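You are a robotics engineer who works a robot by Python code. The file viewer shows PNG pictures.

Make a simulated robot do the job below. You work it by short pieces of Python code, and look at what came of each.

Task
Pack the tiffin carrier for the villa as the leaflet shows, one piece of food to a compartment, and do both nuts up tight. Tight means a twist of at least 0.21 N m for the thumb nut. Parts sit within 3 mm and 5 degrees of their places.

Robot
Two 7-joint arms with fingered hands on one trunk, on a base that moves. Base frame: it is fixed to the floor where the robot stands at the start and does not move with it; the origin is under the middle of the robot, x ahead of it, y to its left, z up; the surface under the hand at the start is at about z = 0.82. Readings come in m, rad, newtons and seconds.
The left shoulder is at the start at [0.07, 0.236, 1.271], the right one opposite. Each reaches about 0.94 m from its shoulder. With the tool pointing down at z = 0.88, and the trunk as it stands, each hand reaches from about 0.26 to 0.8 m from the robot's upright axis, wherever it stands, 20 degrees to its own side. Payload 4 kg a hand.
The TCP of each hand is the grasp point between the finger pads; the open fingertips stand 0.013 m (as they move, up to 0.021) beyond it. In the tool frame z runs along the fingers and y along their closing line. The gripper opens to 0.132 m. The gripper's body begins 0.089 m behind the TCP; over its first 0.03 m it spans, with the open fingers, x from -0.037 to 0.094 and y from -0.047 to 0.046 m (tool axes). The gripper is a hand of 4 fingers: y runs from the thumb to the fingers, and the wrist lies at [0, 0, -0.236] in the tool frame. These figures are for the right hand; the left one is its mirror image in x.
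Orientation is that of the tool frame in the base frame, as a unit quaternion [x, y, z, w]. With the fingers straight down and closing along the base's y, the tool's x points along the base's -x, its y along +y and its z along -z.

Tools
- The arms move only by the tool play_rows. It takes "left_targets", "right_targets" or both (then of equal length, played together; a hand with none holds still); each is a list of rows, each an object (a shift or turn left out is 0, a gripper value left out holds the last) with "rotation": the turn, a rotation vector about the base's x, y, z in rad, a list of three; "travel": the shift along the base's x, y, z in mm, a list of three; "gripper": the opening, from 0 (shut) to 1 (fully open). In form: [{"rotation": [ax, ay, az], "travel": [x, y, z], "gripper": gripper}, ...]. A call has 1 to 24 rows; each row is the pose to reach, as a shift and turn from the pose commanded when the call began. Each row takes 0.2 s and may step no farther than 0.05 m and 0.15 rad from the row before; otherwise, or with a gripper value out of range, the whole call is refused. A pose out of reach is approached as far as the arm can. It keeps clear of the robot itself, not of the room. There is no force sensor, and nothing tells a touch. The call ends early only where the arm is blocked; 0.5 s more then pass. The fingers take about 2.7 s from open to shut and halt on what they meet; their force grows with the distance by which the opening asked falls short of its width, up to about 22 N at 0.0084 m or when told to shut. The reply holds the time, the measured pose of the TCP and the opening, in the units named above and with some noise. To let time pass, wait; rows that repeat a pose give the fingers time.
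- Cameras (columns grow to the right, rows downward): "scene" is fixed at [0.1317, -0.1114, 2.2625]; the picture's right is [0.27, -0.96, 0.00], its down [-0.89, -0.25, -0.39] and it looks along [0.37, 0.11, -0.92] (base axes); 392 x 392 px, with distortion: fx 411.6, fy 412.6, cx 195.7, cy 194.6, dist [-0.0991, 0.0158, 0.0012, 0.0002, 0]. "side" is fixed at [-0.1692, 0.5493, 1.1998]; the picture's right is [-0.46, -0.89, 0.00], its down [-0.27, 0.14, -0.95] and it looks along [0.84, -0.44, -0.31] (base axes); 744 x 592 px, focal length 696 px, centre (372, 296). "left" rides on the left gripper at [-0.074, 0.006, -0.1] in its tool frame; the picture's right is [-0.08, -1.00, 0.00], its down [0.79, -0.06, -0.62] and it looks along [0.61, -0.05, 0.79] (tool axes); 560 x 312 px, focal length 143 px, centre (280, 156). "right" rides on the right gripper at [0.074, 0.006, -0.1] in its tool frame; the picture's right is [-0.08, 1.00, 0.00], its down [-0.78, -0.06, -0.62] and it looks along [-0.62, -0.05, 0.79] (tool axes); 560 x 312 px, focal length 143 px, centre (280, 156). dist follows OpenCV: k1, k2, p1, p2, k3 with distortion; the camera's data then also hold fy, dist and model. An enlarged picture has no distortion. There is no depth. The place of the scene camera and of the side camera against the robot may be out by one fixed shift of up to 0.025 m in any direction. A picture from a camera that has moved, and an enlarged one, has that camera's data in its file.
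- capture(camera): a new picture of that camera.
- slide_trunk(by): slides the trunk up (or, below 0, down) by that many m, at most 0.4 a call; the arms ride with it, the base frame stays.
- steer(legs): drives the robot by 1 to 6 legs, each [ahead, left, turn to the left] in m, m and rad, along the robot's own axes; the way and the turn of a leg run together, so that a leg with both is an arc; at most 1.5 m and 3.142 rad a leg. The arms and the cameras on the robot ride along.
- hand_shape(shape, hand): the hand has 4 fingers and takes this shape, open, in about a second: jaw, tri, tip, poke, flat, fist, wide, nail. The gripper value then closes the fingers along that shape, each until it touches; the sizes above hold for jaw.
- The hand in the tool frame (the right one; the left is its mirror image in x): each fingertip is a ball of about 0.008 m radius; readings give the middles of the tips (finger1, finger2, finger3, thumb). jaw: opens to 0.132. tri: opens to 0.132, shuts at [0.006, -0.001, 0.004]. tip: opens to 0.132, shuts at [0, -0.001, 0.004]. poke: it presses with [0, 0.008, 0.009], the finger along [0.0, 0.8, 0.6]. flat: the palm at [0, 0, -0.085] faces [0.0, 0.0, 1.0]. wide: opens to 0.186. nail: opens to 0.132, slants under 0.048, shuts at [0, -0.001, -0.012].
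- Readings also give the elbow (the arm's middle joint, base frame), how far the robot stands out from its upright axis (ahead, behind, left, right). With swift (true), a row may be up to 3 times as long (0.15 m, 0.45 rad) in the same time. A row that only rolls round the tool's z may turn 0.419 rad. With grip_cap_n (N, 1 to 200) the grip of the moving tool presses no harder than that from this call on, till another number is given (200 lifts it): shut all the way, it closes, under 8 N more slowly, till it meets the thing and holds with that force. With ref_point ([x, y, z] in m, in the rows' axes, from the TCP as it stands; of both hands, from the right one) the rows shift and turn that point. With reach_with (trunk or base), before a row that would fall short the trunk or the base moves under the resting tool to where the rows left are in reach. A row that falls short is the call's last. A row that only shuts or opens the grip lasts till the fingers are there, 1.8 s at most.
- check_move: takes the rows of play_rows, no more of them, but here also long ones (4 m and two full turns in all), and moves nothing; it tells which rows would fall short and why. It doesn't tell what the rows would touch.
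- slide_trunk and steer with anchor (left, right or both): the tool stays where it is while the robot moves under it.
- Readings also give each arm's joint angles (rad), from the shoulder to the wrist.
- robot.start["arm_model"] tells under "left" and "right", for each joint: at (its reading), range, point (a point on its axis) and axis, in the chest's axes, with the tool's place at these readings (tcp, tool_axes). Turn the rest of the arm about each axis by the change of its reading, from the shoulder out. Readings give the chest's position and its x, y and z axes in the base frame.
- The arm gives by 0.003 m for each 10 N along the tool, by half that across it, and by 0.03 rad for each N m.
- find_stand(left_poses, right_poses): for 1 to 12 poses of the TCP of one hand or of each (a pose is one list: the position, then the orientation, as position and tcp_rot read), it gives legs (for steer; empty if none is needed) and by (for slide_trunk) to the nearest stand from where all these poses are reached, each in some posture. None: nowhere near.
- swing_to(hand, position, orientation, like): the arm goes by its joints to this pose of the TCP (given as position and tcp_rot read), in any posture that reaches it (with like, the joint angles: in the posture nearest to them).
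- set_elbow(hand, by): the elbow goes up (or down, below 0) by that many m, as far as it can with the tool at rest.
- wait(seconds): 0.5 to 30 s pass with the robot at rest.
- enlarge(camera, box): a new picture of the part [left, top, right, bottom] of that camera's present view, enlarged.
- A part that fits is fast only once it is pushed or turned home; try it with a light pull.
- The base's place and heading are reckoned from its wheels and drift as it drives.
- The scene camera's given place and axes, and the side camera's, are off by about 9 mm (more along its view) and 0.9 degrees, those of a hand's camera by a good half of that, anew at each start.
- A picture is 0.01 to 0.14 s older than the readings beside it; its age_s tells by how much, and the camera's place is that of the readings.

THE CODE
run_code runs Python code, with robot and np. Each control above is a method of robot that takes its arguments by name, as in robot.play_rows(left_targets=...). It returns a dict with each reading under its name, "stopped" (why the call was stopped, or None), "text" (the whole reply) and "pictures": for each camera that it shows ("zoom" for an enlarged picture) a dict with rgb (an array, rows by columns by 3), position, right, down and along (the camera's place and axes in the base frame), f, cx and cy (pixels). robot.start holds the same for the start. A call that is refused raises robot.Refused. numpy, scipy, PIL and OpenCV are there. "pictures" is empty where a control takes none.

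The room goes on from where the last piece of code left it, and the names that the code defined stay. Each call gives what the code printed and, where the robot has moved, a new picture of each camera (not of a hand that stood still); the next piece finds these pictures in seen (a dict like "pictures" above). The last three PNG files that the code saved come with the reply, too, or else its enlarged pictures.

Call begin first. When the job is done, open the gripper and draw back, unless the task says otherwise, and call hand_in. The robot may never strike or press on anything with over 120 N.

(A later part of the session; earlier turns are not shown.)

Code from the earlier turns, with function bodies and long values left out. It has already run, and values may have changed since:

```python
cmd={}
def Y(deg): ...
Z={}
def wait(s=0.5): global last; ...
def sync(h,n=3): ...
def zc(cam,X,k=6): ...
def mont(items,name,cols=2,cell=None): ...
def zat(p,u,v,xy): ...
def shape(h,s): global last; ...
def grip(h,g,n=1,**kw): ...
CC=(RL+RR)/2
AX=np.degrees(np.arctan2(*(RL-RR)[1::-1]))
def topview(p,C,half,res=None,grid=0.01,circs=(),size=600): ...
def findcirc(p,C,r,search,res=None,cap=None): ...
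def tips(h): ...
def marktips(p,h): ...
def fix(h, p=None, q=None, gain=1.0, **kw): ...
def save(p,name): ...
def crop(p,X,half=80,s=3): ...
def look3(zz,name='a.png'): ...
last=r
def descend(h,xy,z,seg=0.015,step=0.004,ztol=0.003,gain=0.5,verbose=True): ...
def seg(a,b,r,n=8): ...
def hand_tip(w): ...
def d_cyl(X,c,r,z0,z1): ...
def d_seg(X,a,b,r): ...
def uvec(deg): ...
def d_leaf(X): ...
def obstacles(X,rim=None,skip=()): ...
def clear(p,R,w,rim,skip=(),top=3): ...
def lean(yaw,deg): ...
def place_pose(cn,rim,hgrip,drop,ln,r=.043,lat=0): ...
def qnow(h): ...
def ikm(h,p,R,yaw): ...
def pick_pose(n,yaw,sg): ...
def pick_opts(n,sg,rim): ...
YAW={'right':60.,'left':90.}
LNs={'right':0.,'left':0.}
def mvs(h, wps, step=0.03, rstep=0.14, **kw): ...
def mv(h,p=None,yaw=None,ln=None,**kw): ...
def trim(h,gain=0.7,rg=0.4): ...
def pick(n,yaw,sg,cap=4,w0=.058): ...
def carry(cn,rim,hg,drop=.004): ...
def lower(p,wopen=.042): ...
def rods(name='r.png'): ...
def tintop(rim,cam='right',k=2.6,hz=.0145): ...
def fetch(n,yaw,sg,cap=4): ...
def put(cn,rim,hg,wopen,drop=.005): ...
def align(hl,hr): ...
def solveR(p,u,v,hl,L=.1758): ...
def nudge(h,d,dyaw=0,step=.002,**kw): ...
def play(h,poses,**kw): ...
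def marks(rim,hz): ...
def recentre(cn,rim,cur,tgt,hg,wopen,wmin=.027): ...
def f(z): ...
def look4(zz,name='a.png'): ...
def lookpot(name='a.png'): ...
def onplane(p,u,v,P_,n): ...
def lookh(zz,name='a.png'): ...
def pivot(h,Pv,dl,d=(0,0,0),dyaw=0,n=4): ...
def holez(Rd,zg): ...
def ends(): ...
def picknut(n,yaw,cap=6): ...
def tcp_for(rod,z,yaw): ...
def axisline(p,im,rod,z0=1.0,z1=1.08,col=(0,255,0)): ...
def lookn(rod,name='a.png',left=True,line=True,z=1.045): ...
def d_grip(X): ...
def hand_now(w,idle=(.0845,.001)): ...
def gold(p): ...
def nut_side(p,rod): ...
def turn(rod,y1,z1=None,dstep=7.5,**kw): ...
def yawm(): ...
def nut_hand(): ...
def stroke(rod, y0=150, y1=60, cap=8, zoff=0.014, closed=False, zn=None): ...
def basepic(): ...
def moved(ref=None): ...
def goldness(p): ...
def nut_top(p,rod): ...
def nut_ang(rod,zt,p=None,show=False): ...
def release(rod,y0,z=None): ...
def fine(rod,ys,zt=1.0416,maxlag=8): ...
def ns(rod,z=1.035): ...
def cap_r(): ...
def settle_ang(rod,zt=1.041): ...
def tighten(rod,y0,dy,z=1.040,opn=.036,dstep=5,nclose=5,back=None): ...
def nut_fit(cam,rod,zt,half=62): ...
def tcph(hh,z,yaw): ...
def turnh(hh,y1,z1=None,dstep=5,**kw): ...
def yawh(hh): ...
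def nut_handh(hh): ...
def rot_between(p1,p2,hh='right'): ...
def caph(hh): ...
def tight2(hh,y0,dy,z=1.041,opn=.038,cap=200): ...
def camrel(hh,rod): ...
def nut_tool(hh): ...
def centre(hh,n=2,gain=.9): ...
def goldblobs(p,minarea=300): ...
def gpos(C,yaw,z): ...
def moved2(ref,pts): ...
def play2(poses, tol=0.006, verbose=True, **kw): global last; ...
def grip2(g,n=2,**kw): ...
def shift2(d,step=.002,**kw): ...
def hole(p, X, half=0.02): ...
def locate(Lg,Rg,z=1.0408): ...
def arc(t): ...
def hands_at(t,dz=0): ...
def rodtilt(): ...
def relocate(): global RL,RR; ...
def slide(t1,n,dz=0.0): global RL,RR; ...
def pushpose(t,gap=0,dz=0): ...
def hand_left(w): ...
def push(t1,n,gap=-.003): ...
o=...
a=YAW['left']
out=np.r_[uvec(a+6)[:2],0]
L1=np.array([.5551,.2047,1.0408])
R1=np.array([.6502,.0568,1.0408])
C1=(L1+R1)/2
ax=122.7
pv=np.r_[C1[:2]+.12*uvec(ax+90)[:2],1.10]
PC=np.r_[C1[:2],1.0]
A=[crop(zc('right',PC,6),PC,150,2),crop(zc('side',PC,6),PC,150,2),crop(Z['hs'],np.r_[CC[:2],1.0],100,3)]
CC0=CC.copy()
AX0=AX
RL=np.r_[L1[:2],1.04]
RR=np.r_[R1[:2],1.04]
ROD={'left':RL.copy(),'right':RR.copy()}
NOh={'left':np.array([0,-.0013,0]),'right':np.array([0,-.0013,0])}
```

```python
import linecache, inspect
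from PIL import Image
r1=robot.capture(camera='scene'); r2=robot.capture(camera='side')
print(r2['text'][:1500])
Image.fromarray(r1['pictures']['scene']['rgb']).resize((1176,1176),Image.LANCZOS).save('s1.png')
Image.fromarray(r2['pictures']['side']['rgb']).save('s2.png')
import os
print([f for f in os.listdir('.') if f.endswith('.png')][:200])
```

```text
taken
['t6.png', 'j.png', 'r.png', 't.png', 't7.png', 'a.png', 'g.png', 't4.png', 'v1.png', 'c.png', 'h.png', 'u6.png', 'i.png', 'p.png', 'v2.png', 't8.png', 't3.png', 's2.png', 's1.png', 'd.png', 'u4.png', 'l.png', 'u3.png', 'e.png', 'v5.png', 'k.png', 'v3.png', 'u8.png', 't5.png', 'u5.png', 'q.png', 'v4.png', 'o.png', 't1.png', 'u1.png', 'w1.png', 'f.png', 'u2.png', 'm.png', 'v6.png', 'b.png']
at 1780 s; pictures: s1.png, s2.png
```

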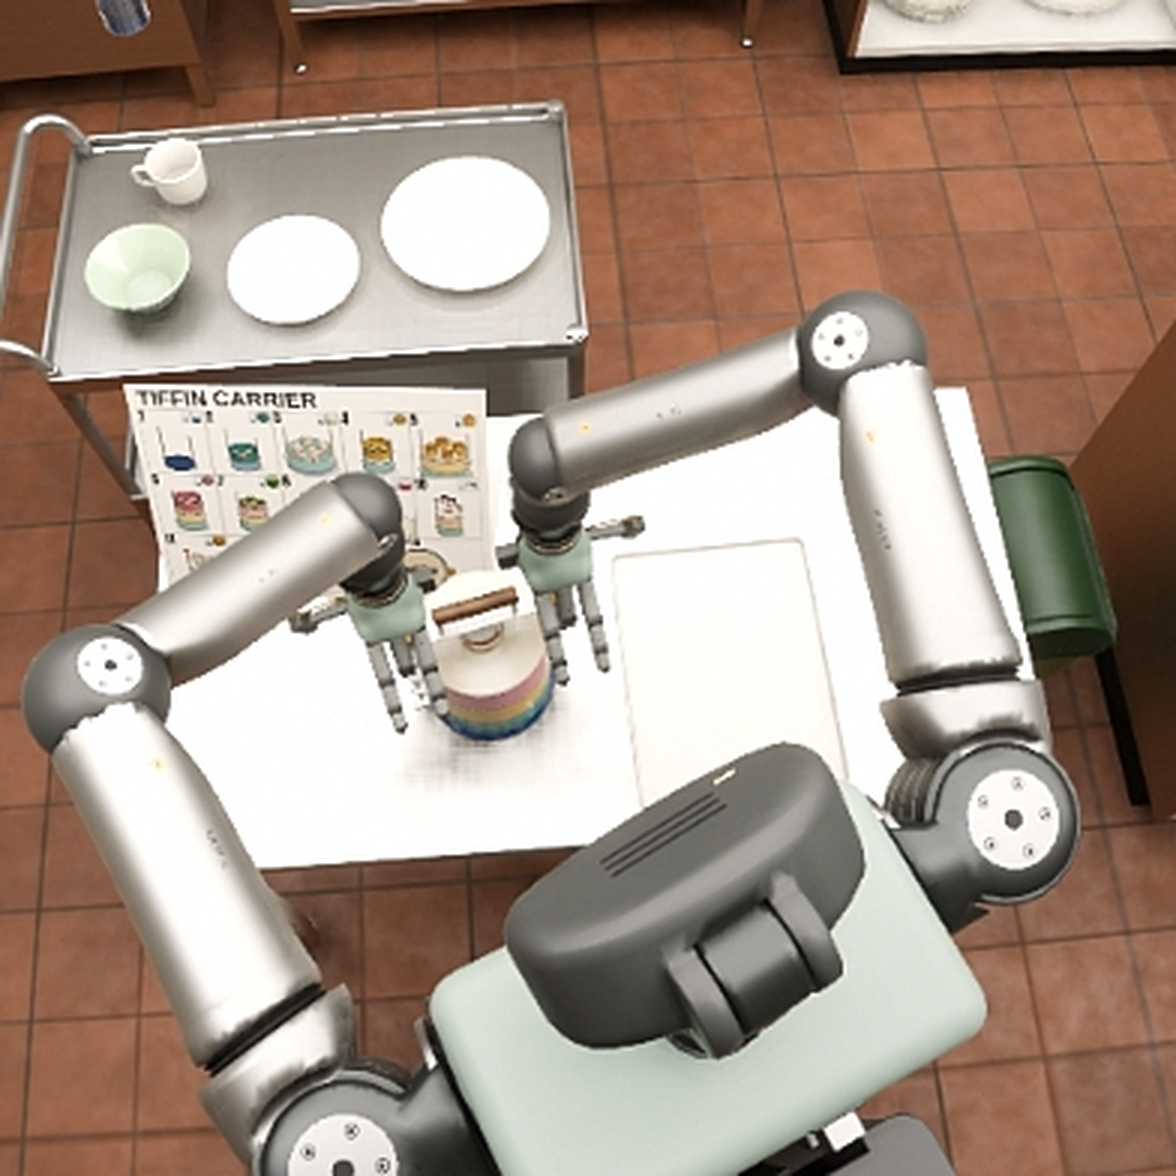

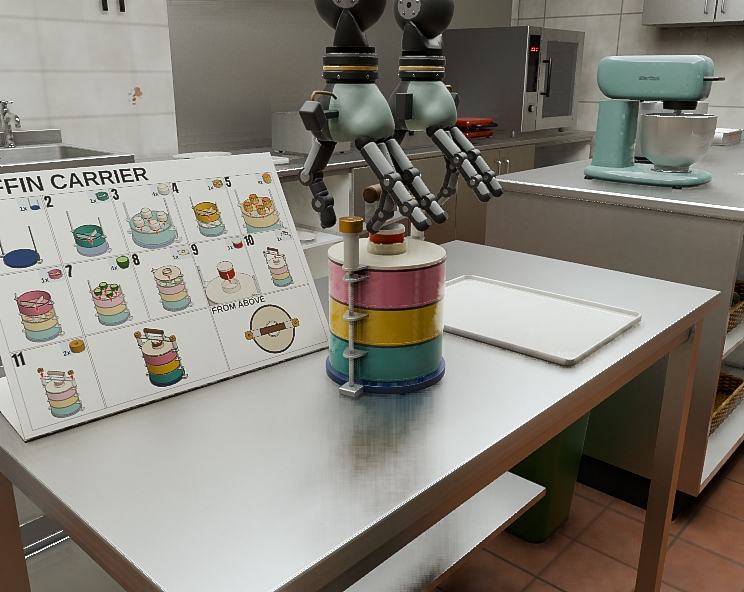

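```python
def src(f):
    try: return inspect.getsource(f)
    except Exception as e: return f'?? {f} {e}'
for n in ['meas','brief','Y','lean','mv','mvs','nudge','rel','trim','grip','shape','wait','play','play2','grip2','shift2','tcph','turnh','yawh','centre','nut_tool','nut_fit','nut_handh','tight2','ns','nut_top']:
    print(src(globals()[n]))
```

```text
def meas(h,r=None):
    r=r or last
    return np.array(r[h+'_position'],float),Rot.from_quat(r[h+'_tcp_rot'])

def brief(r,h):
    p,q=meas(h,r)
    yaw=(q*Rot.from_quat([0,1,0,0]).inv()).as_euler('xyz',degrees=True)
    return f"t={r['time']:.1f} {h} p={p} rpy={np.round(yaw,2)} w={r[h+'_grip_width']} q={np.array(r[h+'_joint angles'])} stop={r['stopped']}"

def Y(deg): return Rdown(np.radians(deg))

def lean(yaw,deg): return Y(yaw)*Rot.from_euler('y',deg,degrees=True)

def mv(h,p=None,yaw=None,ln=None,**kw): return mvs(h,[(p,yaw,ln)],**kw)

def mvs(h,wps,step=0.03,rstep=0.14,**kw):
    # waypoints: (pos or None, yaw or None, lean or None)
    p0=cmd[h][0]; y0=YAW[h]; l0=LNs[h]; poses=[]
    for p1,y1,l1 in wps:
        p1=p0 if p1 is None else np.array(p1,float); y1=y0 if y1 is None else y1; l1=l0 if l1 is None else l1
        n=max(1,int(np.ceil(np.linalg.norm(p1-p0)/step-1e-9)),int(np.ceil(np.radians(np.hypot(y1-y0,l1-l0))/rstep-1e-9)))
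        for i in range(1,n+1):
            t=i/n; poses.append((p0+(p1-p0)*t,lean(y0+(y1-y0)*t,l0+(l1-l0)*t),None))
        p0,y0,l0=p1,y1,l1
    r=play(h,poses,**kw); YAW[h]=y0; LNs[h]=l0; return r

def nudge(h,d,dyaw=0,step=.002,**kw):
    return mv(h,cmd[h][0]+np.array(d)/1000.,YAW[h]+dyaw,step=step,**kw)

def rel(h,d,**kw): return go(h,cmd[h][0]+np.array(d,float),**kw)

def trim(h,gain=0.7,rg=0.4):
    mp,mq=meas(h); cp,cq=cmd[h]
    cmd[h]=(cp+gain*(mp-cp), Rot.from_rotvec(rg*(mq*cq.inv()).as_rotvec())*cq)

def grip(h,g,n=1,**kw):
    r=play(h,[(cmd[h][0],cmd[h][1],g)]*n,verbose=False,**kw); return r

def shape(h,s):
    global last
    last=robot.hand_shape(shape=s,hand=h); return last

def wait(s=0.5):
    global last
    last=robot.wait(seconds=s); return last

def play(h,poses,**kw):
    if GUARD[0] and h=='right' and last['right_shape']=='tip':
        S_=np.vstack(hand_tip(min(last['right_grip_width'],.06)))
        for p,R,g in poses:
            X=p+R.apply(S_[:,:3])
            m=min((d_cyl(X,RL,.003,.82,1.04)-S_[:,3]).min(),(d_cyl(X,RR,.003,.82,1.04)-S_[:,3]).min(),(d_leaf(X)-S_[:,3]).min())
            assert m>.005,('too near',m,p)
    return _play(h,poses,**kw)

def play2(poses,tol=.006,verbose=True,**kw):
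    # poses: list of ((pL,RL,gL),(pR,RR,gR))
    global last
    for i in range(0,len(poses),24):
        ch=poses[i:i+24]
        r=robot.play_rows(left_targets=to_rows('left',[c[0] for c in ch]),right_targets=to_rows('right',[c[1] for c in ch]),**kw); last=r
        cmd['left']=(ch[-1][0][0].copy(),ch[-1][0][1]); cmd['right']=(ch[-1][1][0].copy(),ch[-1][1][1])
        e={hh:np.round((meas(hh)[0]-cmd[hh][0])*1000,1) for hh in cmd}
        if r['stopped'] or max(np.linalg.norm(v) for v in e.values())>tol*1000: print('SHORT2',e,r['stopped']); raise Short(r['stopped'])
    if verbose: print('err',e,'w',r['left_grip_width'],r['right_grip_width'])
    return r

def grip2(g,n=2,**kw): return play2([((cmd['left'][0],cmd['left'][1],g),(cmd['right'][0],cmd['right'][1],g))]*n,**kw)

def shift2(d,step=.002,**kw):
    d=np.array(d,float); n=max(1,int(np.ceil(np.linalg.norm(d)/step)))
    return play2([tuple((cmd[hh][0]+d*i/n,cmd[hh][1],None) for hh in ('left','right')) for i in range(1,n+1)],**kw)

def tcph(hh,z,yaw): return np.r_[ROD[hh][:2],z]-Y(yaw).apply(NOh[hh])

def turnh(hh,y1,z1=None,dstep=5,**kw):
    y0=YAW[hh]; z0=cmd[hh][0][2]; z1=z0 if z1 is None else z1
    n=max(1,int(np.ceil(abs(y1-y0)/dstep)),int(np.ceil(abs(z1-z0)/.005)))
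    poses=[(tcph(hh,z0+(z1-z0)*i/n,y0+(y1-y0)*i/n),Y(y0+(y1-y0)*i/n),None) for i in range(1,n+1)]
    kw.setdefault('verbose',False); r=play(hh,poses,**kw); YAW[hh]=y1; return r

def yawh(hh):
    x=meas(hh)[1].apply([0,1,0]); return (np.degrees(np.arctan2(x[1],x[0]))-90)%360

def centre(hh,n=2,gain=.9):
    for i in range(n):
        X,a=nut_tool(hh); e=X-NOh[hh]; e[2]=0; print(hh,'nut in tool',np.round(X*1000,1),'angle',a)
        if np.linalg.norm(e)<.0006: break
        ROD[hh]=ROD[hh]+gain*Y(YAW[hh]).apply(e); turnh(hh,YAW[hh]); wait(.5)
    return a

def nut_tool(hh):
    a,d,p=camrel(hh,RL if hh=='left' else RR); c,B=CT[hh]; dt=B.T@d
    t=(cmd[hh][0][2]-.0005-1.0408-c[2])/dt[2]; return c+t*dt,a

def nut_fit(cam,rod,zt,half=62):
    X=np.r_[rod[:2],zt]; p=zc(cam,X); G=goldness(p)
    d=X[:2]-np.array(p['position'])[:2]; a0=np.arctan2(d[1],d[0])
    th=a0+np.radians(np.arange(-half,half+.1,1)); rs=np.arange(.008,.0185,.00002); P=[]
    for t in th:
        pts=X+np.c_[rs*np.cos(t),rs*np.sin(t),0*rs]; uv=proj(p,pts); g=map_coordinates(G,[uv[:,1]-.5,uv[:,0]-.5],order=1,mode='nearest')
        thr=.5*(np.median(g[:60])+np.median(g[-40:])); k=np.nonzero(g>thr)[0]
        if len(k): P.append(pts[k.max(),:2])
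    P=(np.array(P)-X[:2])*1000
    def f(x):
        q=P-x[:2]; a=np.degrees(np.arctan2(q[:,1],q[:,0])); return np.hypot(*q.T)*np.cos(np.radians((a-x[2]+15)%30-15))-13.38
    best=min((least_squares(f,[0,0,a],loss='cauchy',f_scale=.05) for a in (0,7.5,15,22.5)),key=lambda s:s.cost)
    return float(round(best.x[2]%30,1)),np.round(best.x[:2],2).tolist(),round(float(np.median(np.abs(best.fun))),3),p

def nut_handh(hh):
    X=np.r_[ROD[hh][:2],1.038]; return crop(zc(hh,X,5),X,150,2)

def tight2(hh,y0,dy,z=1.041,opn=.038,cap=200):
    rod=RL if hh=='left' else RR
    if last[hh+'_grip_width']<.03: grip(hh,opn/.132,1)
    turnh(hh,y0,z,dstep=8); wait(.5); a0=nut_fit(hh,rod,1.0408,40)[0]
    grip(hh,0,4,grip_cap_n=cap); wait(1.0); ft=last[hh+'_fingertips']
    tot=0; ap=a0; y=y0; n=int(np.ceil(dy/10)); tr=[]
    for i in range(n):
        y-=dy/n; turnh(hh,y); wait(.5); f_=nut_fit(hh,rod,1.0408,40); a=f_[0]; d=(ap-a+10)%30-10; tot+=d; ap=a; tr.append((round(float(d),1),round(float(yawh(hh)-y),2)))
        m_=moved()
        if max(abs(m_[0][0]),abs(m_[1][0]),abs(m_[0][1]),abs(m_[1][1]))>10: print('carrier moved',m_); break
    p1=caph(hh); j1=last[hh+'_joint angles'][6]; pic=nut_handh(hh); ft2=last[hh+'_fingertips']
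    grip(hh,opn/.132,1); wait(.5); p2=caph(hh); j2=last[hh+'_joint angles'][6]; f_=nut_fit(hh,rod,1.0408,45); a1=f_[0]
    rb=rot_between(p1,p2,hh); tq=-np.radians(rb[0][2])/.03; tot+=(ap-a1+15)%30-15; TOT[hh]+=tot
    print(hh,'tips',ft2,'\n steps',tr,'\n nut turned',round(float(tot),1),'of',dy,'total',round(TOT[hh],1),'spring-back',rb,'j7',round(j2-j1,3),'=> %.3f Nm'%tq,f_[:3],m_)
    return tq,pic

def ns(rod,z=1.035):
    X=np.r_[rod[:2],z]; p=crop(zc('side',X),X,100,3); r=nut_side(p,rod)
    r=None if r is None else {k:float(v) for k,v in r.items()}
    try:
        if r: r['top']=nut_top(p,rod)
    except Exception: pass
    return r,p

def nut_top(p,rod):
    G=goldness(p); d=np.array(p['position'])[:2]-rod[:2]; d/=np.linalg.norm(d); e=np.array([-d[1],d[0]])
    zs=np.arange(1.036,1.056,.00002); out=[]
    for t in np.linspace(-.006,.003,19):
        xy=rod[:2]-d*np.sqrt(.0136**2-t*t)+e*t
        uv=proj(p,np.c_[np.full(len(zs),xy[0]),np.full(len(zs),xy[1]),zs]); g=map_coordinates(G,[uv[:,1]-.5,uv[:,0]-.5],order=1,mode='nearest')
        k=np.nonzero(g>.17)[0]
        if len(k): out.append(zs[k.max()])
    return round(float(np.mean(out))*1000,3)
at 1780 s; pictures: none, as the robot has not moved
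```

```python
a=robot.enlarge(camera='side',box=[110,170,290,313])['pictures']['zoom']
b=robot.enlarge(camera='side',box=[0,235,180,378])['pictures']['zoom']
c=robot.enlarge(camera='side',box=[130,270,330,429])['pictures']['zoom']
Image.fromarray(a['rgb']).resize((1116,888),Image.LANCZOS).save('a.png')
Image.fromarray(b['rgb']).resize((1116,888),Image.LANCZOS).save('b.png')
Image.fromarray(c['rgb']).resize((1116,888),Image.LANCZOS).save('c.png')
```

```text
at 1780 s; pictures: a.png, b.png, c.png
```

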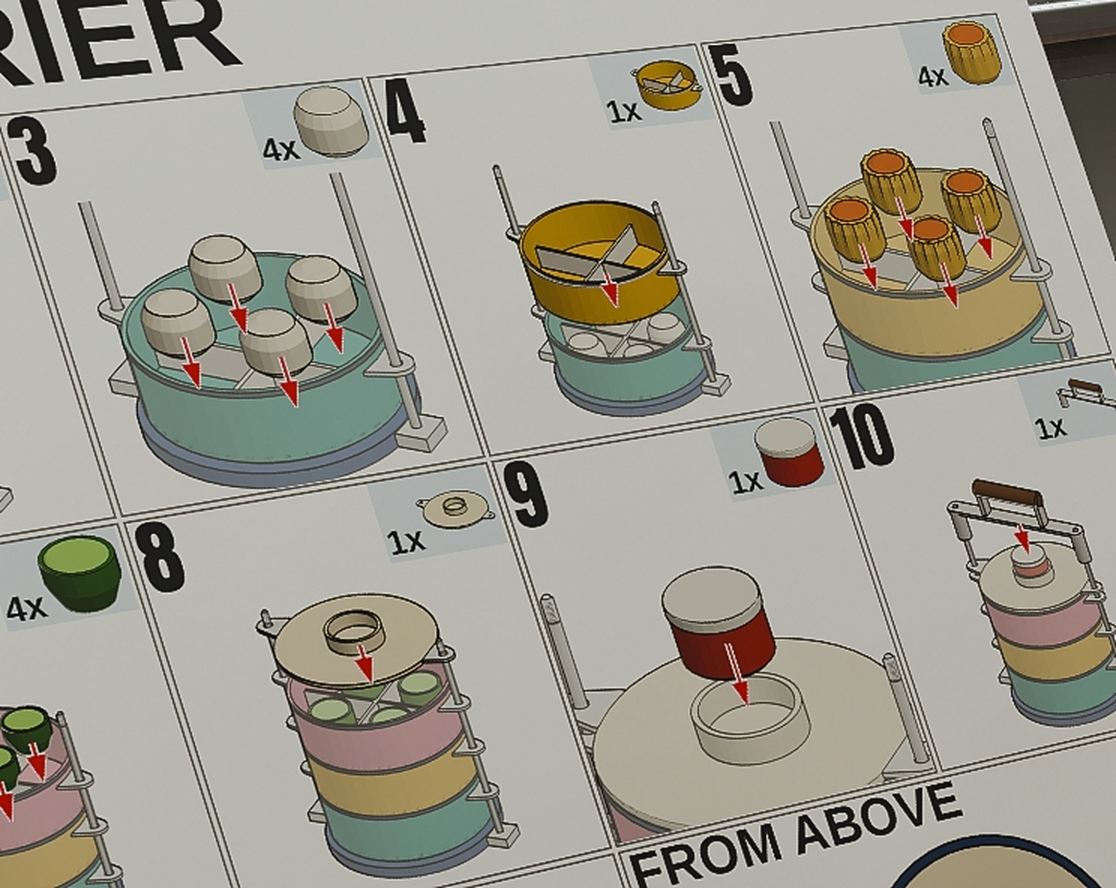

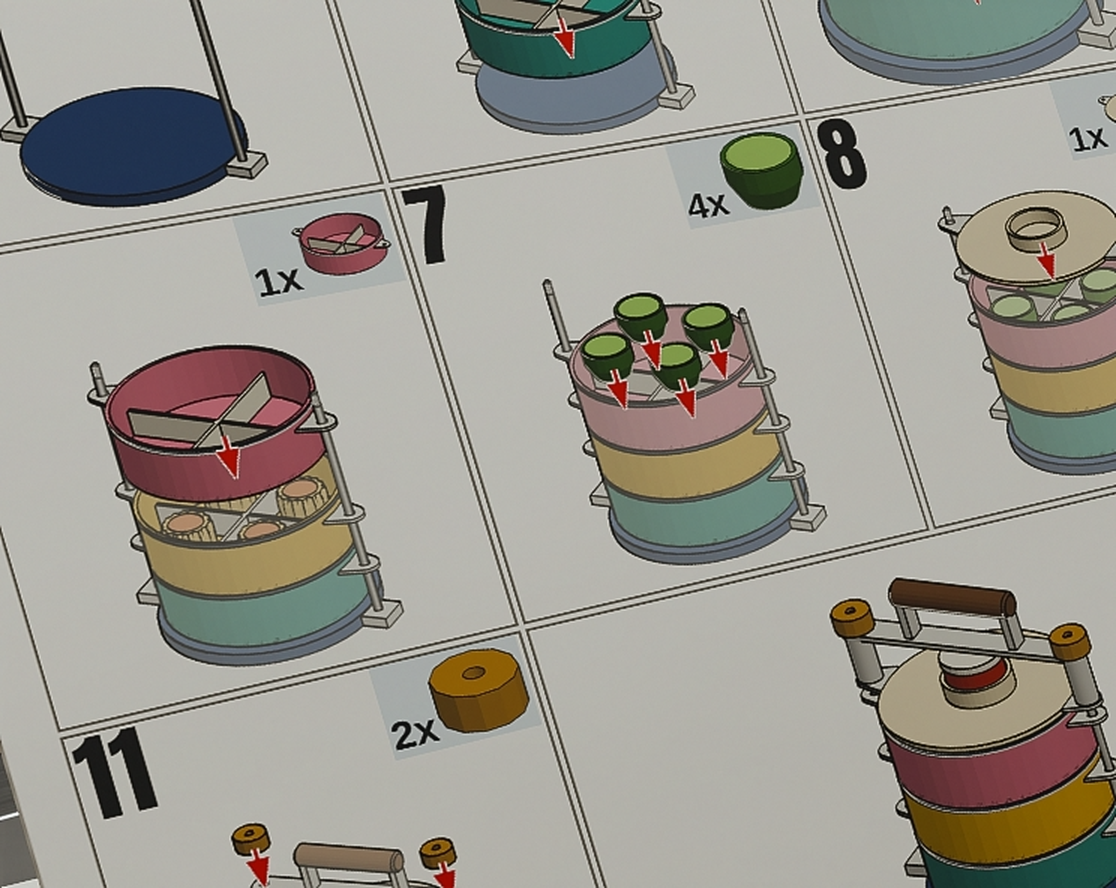

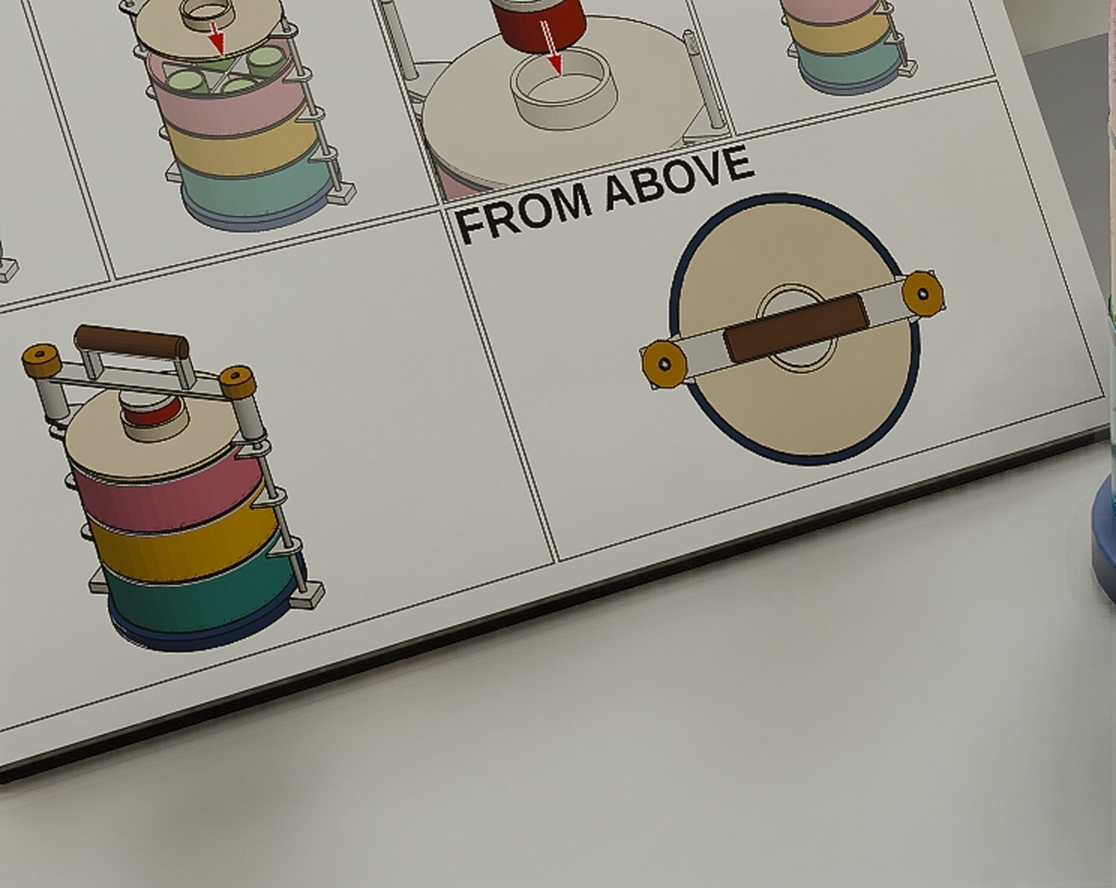

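```python
print(CC,AX,CC0,AX0,RL,RR,YAW,LNs,cmd['left'][0],cmd['right'][0])
CC=np.r_[(RL[:2]+RR[:2])/2,CC[2:]] if len(CC)>2 else (RL[:2]+RR[:2])/2
AX=float(np.degrees(np.arctan2(*(RL-RR)[1::-1]))); print(CC,AX)
wait(.5)
turnh('left',133.2,1.040); turnh('right',85.8,1.040); wait(.5)
centre('left'); centre('right')
REF=basepic()
mont([nut_handh('left'),nut_handh('right')],'a.png')
print(nut_fit('left',RL,1.0408,45)[:3],nut_fit('right',RR,1.0408,45)[:3])
```

```text
[0.6013 0.1242 1.0399] 111.16616024270695 [0.6013 0.1242 1.0399] 111.16616024270695 [0.5551 0.2047 1.04  ] [0.6502 0.0568 1.04  ] {'right': 122.7, 'left': 122.7} {'right': 0, 'left': 0} [0.5557 0.2038 1.04  ] [0.6513 0.0576 1.04  ]
[0.6027 0.1308 1.0399] 122.7410997502534
left nut in tool [ 0.  -2.4 -1.3] angle 13.4
left nut in tool [-0.6 -1.1 -1.3] angle 12.9
right nut in tool [ 2.4 -2.6 -1.3] angle 25.9
right nut in tool [ 0.2 -1.3 -1.3] angle 25.8
(13.3, [0.58, -0.21], 0.035) (25.7, [0.16, 0.89], 0.015)
at 1787 s; pictures: scene, right, left, side, a.png
```

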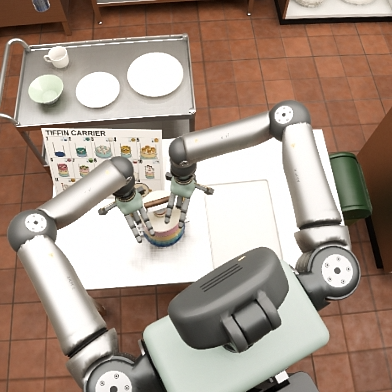

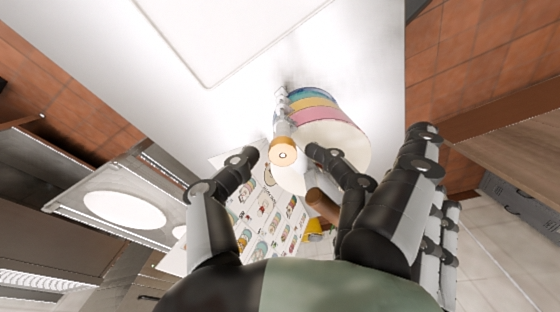

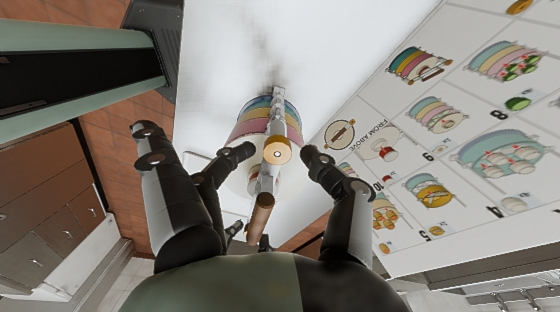

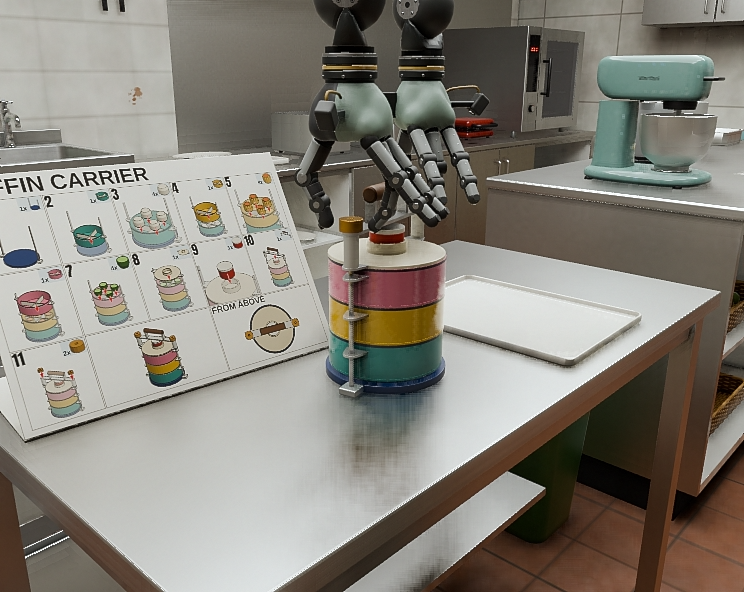

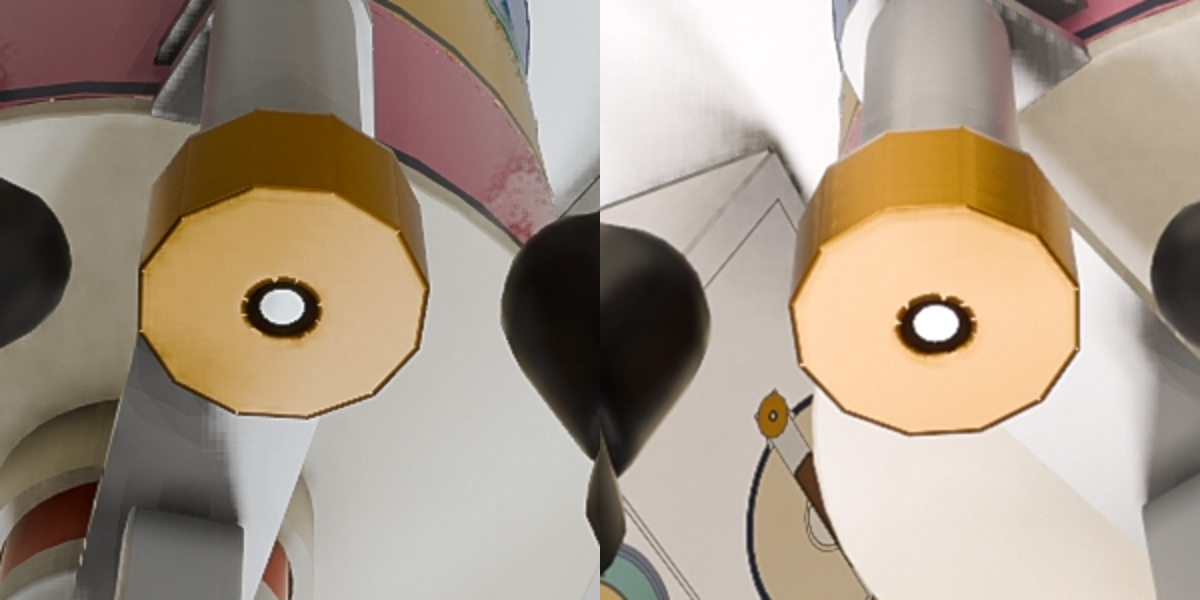

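```python
def loosen(hh,dy,stp=5,maxlag=12):
    rod=RL if hh=='left' else RR
    ap=nut_fit(hh,rod,1.0408,40)[0]; tot=0; y=YAW[hh]; y0=y; n=int(np.ceil(abs(dy)/stp))
    for i in range(n):
        y+=dy/n; turnh(hh,y); wait(.5); f_=nut_fit(hh,rod,1.0408,40); a=f_[0]; d=(a-ap+10)%30-10 if dy>0 else -((ap-a+10)%30-10); tot+=d; ap=a
        m_=moved(); ft=last[hh+'_fingertips']
        print('hand',round(y-y0,1),'nut',round(float(tot),1),'dyaw',round(float(yawh(hh)-y),2),'w',last[hh+'_grip_width'],'tips',ft[1],ft[3],m_)
        if max(abs(m_[0][0]),abs(m_[1][0]),abs(m_[0][1]),abs(m_[1][1]))>8: print('carrier moved'); break
        if abs(y-y0-tot)>maxlag: print('slips'); break
    return tot
grip('left',.021/.132,2,grip_cap_n=200); print(last['left_grip_width'],last['left_fingertips'],moved())
grip('right',.012/.132,3); print(last['right_grip_width'],last['right_fingertips'],moved())
loosen('right',25)
mont([nut_handh('left'),nut_handh('right')],'a.png')
```

```text
0.0245 [[-0.0231, 0.0905, -0.0021], [-0.0003, 0.0185, 0.0056], [0.0226, 0.0905, -0.002], [0.0003, -0.0208, 0.0027]] [(0, 0, 1.0), (0, 0, 1.0)]
0.0224 [[0.0232, 0.0853, 0.0], [0.0002, 0.0161, 0.0036], [-0.0232, 0.087, -0.0007], [-0.0006, -0.0185, 0.0032]] [(0, 0, 1.0), (0, 0, 1.0)]
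hand 5.0 nut 0.5 dyaw -0.48 w 0.0224 tips [0.0002, 0.0161, 0.0036] [-0.0006, -0.0185, 0.0032] [(0, 0, 1.0), (0, 0, 1.0)]
hand 10.0 nut 1.1 dyaw -0.29 w 0.0223 tips [-0.0001, 0.0165, 0.0046] [-0.0006, -0.0185, 0.0032] [(0, 0, 1.0), (0, 0, 1.0)]
hand 15.0 nut 0.6 dyaw -0.09 w 0.0224 tips [0.0002, 0.0168, 0.0053] [-0.0006, -0.0185, 0.0032] [(0, 0, 1.0), (0, 0, 1.0)]
slips
at 1793 s; pictures: scene, right, left, side, a.png
```

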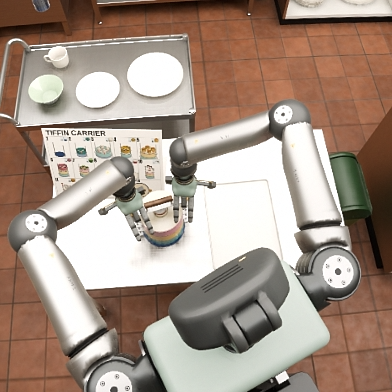

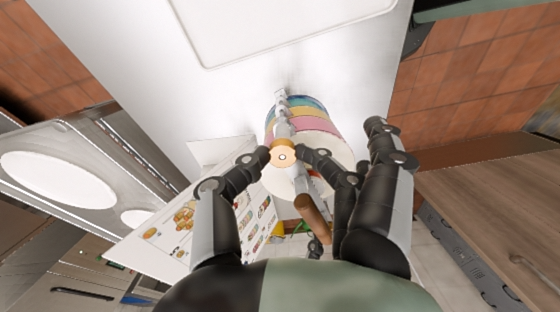

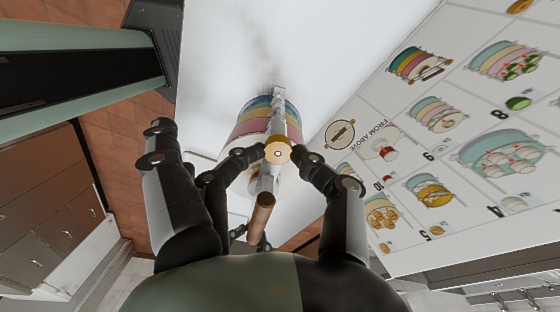

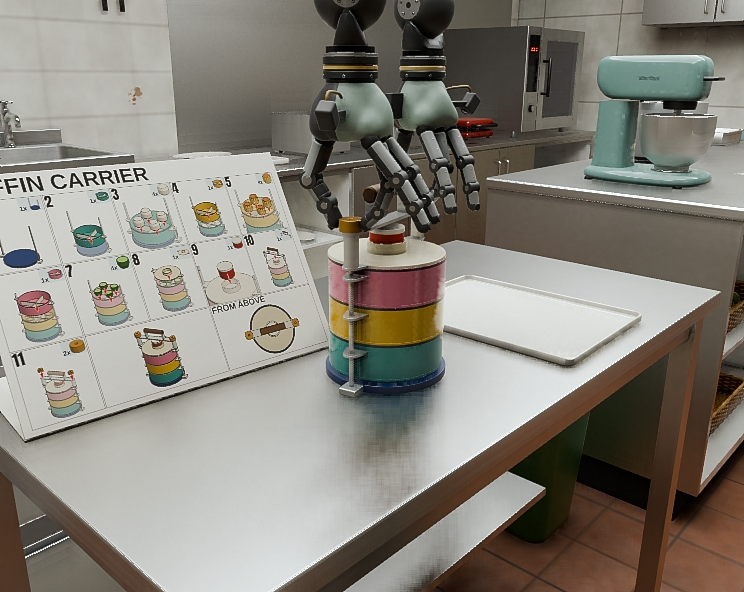

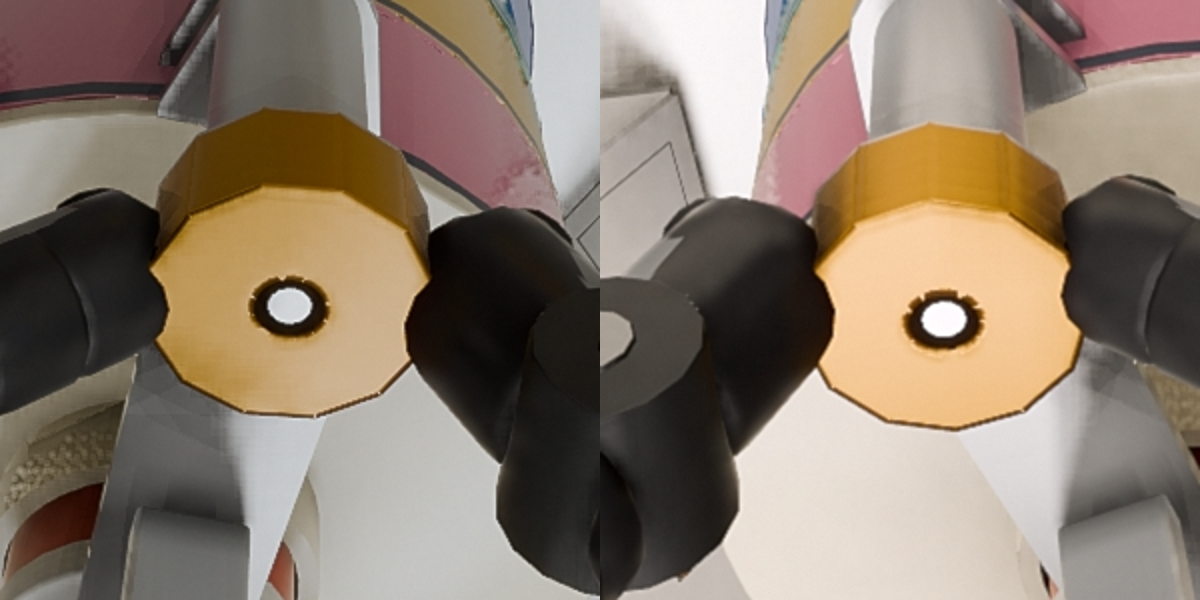

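```python
j1=last['right_joint angles'][6]
grip('right',.04/.132,1); wait(.5); print(last['right_joint angles'][6]-j1,nut_fit('right',RR,1.0408,45)[:3],moved())
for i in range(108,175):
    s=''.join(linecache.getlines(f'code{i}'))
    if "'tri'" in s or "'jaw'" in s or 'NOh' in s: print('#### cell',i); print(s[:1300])
```

```text
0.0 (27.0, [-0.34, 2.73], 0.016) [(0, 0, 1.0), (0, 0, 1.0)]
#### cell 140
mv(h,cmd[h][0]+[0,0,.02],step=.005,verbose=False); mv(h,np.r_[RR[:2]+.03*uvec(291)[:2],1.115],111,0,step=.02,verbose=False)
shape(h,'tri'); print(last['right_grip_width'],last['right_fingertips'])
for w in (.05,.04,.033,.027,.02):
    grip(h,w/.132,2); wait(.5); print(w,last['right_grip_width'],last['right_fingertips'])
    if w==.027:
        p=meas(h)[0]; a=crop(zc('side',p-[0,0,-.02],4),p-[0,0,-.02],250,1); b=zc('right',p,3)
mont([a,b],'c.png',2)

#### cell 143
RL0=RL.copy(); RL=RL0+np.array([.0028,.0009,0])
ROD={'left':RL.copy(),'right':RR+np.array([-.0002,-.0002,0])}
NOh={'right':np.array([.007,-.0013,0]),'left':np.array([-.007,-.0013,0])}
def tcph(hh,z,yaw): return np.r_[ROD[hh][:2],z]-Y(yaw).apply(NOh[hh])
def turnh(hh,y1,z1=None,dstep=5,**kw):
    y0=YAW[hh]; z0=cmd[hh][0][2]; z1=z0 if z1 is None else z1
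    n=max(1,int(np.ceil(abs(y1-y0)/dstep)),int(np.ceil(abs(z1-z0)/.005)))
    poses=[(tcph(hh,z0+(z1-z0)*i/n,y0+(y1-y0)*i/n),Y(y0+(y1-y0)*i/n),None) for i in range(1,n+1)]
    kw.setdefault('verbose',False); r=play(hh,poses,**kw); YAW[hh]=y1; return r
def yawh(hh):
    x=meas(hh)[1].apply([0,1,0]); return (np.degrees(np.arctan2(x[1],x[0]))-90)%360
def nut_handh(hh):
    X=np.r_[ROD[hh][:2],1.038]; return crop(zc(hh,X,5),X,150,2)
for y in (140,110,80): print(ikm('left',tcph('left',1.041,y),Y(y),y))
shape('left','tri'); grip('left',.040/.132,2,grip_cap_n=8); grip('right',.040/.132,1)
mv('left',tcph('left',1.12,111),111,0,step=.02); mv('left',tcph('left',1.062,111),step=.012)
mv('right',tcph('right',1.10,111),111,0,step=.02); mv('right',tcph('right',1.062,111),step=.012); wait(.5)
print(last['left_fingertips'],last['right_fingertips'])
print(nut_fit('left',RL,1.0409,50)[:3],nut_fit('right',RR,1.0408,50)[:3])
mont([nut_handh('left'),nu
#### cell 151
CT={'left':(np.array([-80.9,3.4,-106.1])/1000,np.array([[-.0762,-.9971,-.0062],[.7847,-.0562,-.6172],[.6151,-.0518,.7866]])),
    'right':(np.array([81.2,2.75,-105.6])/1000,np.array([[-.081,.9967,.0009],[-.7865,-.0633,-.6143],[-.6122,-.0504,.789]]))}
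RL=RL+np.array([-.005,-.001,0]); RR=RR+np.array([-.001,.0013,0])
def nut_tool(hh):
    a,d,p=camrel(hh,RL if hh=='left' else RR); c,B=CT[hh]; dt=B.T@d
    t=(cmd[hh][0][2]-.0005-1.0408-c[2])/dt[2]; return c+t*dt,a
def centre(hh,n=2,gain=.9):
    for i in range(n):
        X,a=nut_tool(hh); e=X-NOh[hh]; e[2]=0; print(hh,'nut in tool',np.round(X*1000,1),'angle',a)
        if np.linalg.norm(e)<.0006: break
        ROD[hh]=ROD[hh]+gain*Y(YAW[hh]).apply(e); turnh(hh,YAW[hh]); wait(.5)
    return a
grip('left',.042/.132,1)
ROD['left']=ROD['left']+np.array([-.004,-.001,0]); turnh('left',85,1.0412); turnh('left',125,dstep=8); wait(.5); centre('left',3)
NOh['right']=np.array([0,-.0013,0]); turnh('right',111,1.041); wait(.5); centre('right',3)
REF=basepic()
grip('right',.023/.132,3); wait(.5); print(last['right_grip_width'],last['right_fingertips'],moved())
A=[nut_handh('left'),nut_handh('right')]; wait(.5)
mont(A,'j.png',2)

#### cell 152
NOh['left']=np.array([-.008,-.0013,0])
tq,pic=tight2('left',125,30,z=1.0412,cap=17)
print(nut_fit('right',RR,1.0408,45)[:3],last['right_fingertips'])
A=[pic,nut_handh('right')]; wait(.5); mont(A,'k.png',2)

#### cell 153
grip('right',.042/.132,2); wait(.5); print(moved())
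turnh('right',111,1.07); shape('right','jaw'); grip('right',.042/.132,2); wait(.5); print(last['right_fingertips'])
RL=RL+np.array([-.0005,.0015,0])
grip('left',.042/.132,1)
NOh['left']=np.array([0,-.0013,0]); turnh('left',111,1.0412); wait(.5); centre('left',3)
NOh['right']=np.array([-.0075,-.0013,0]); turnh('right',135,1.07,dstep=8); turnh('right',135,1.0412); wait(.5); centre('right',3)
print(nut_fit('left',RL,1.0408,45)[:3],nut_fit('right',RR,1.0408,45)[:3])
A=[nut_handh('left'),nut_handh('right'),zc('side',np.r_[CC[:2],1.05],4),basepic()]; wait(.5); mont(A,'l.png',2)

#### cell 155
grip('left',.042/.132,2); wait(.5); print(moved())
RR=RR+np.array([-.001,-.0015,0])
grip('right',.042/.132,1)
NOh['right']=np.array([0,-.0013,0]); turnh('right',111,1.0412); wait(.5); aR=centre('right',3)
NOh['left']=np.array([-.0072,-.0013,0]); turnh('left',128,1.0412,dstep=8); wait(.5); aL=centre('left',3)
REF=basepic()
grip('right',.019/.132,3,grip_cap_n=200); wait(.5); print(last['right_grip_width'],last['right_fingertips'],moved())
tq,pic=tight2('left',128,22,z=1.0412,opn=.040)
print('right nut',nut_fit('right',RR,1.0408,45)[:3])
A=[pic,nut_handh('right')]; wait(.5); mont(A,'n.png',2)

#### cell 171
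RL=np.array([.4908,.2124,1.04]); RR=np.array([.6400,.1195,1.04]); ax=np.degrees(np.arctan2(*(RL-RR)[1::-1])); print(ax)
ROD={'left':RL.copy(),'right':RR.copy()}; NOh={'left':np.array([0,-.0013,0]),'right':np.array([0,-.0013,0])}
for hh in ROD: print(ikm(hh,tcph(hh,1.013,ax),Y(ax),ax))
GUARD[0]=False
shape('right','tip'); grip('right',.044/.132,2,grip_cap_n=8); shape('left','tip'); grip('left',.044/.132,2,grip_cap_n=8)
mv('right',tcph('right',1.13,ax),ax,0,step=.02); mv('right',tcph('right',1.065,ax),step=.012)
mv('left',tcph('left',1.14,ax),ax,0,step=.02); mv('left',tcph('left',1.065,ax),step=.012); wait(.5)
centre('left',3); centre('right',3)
at 1795 s; pictures: scene, right, side, 4153_zoom.png, 4155_zoom.png
```

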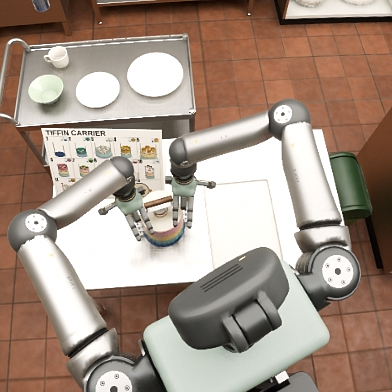

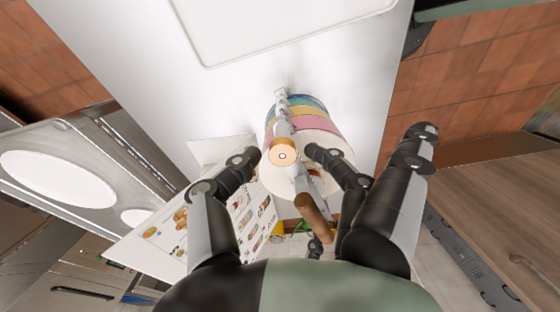

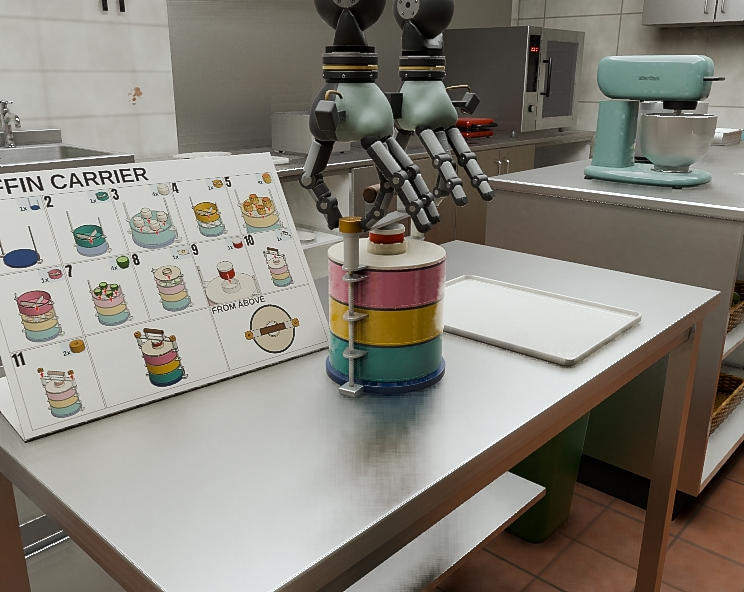

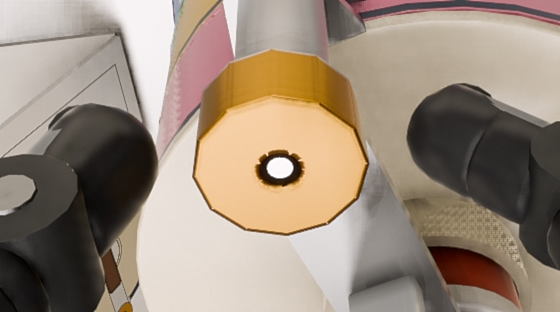

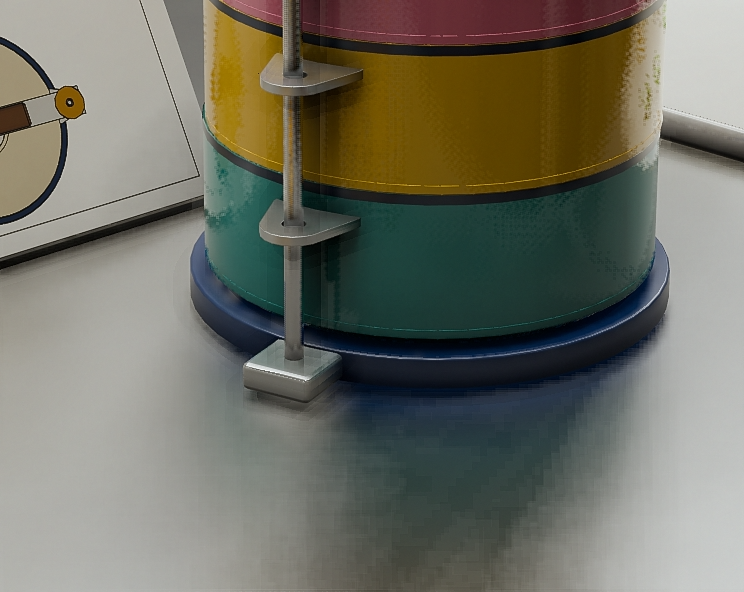

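```python
turnh('right',100,1.07); shape('right','tri'); grip('right',.042/.132,2); wait(.5); print(last['right_fingertips'])
NOh['right']=np.array([.007,-.0013,0]); turnh('right',87,1.07); turnh('right',87,1.040); wait(.5); centre('right',3)
pics=[nut_handh('right')]
for w in (.028,.022,.018):
    grip('right',w/.132,2); wait(.5); print(w,last['right_grip_width'],last['right_fingertips'],nut_fit('right',RR,1.0408,40)[:3],moved()); pics.append(nut_handh('right'))
mont(pics,'a.png',2)
```

```text
[[0.0226, 0.0283, 0.005], [-0.0006, 0.0292, 0.0054], [-0.0238, 0.1006, -0.0093], [-0.0008, -0.0304, 0.0044]]
right nut in tool [ 6.8 -1.1 -1.3] angle 26.9
0.028 0.0293 [[0.023, 0.0214, 0.0046], [-0.0003, 0.0222, 0.0047], [-0.0234, 0.1021, -0.0123], [-0.0001, -0.0239, 0.0026]] (27.0, [1.03, 1.4], 0.014) [(0, 0, 0.99), (0, 0, 1.0)]
0.022 0.0223 [[0.0234, 0.0177, 0.0051], [-0.0003, 0.0178, 0.0047], [-0.022, 0.0951, -0.0054], [-0.0001, -0.0201, 0.0026]] (26.7, [0.8, 1.13], 0.011) [(0, 0, 1.0), (0, 0, 1.0)]
0.018 0.0168 [[0.0231, 0.0166, 0.0049], [-0.0005, 0.0169, 0.005], [-0.0223, 0.0989, -0.0085], [-0.0003, -0.0181, 0.0038]] (10.1, [0.49, 0.5], 0.013) [(-3, -2, 0.96), (0, -1, 1.0)]
at 1812 s; pictures: scene, right, side, a.png
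```

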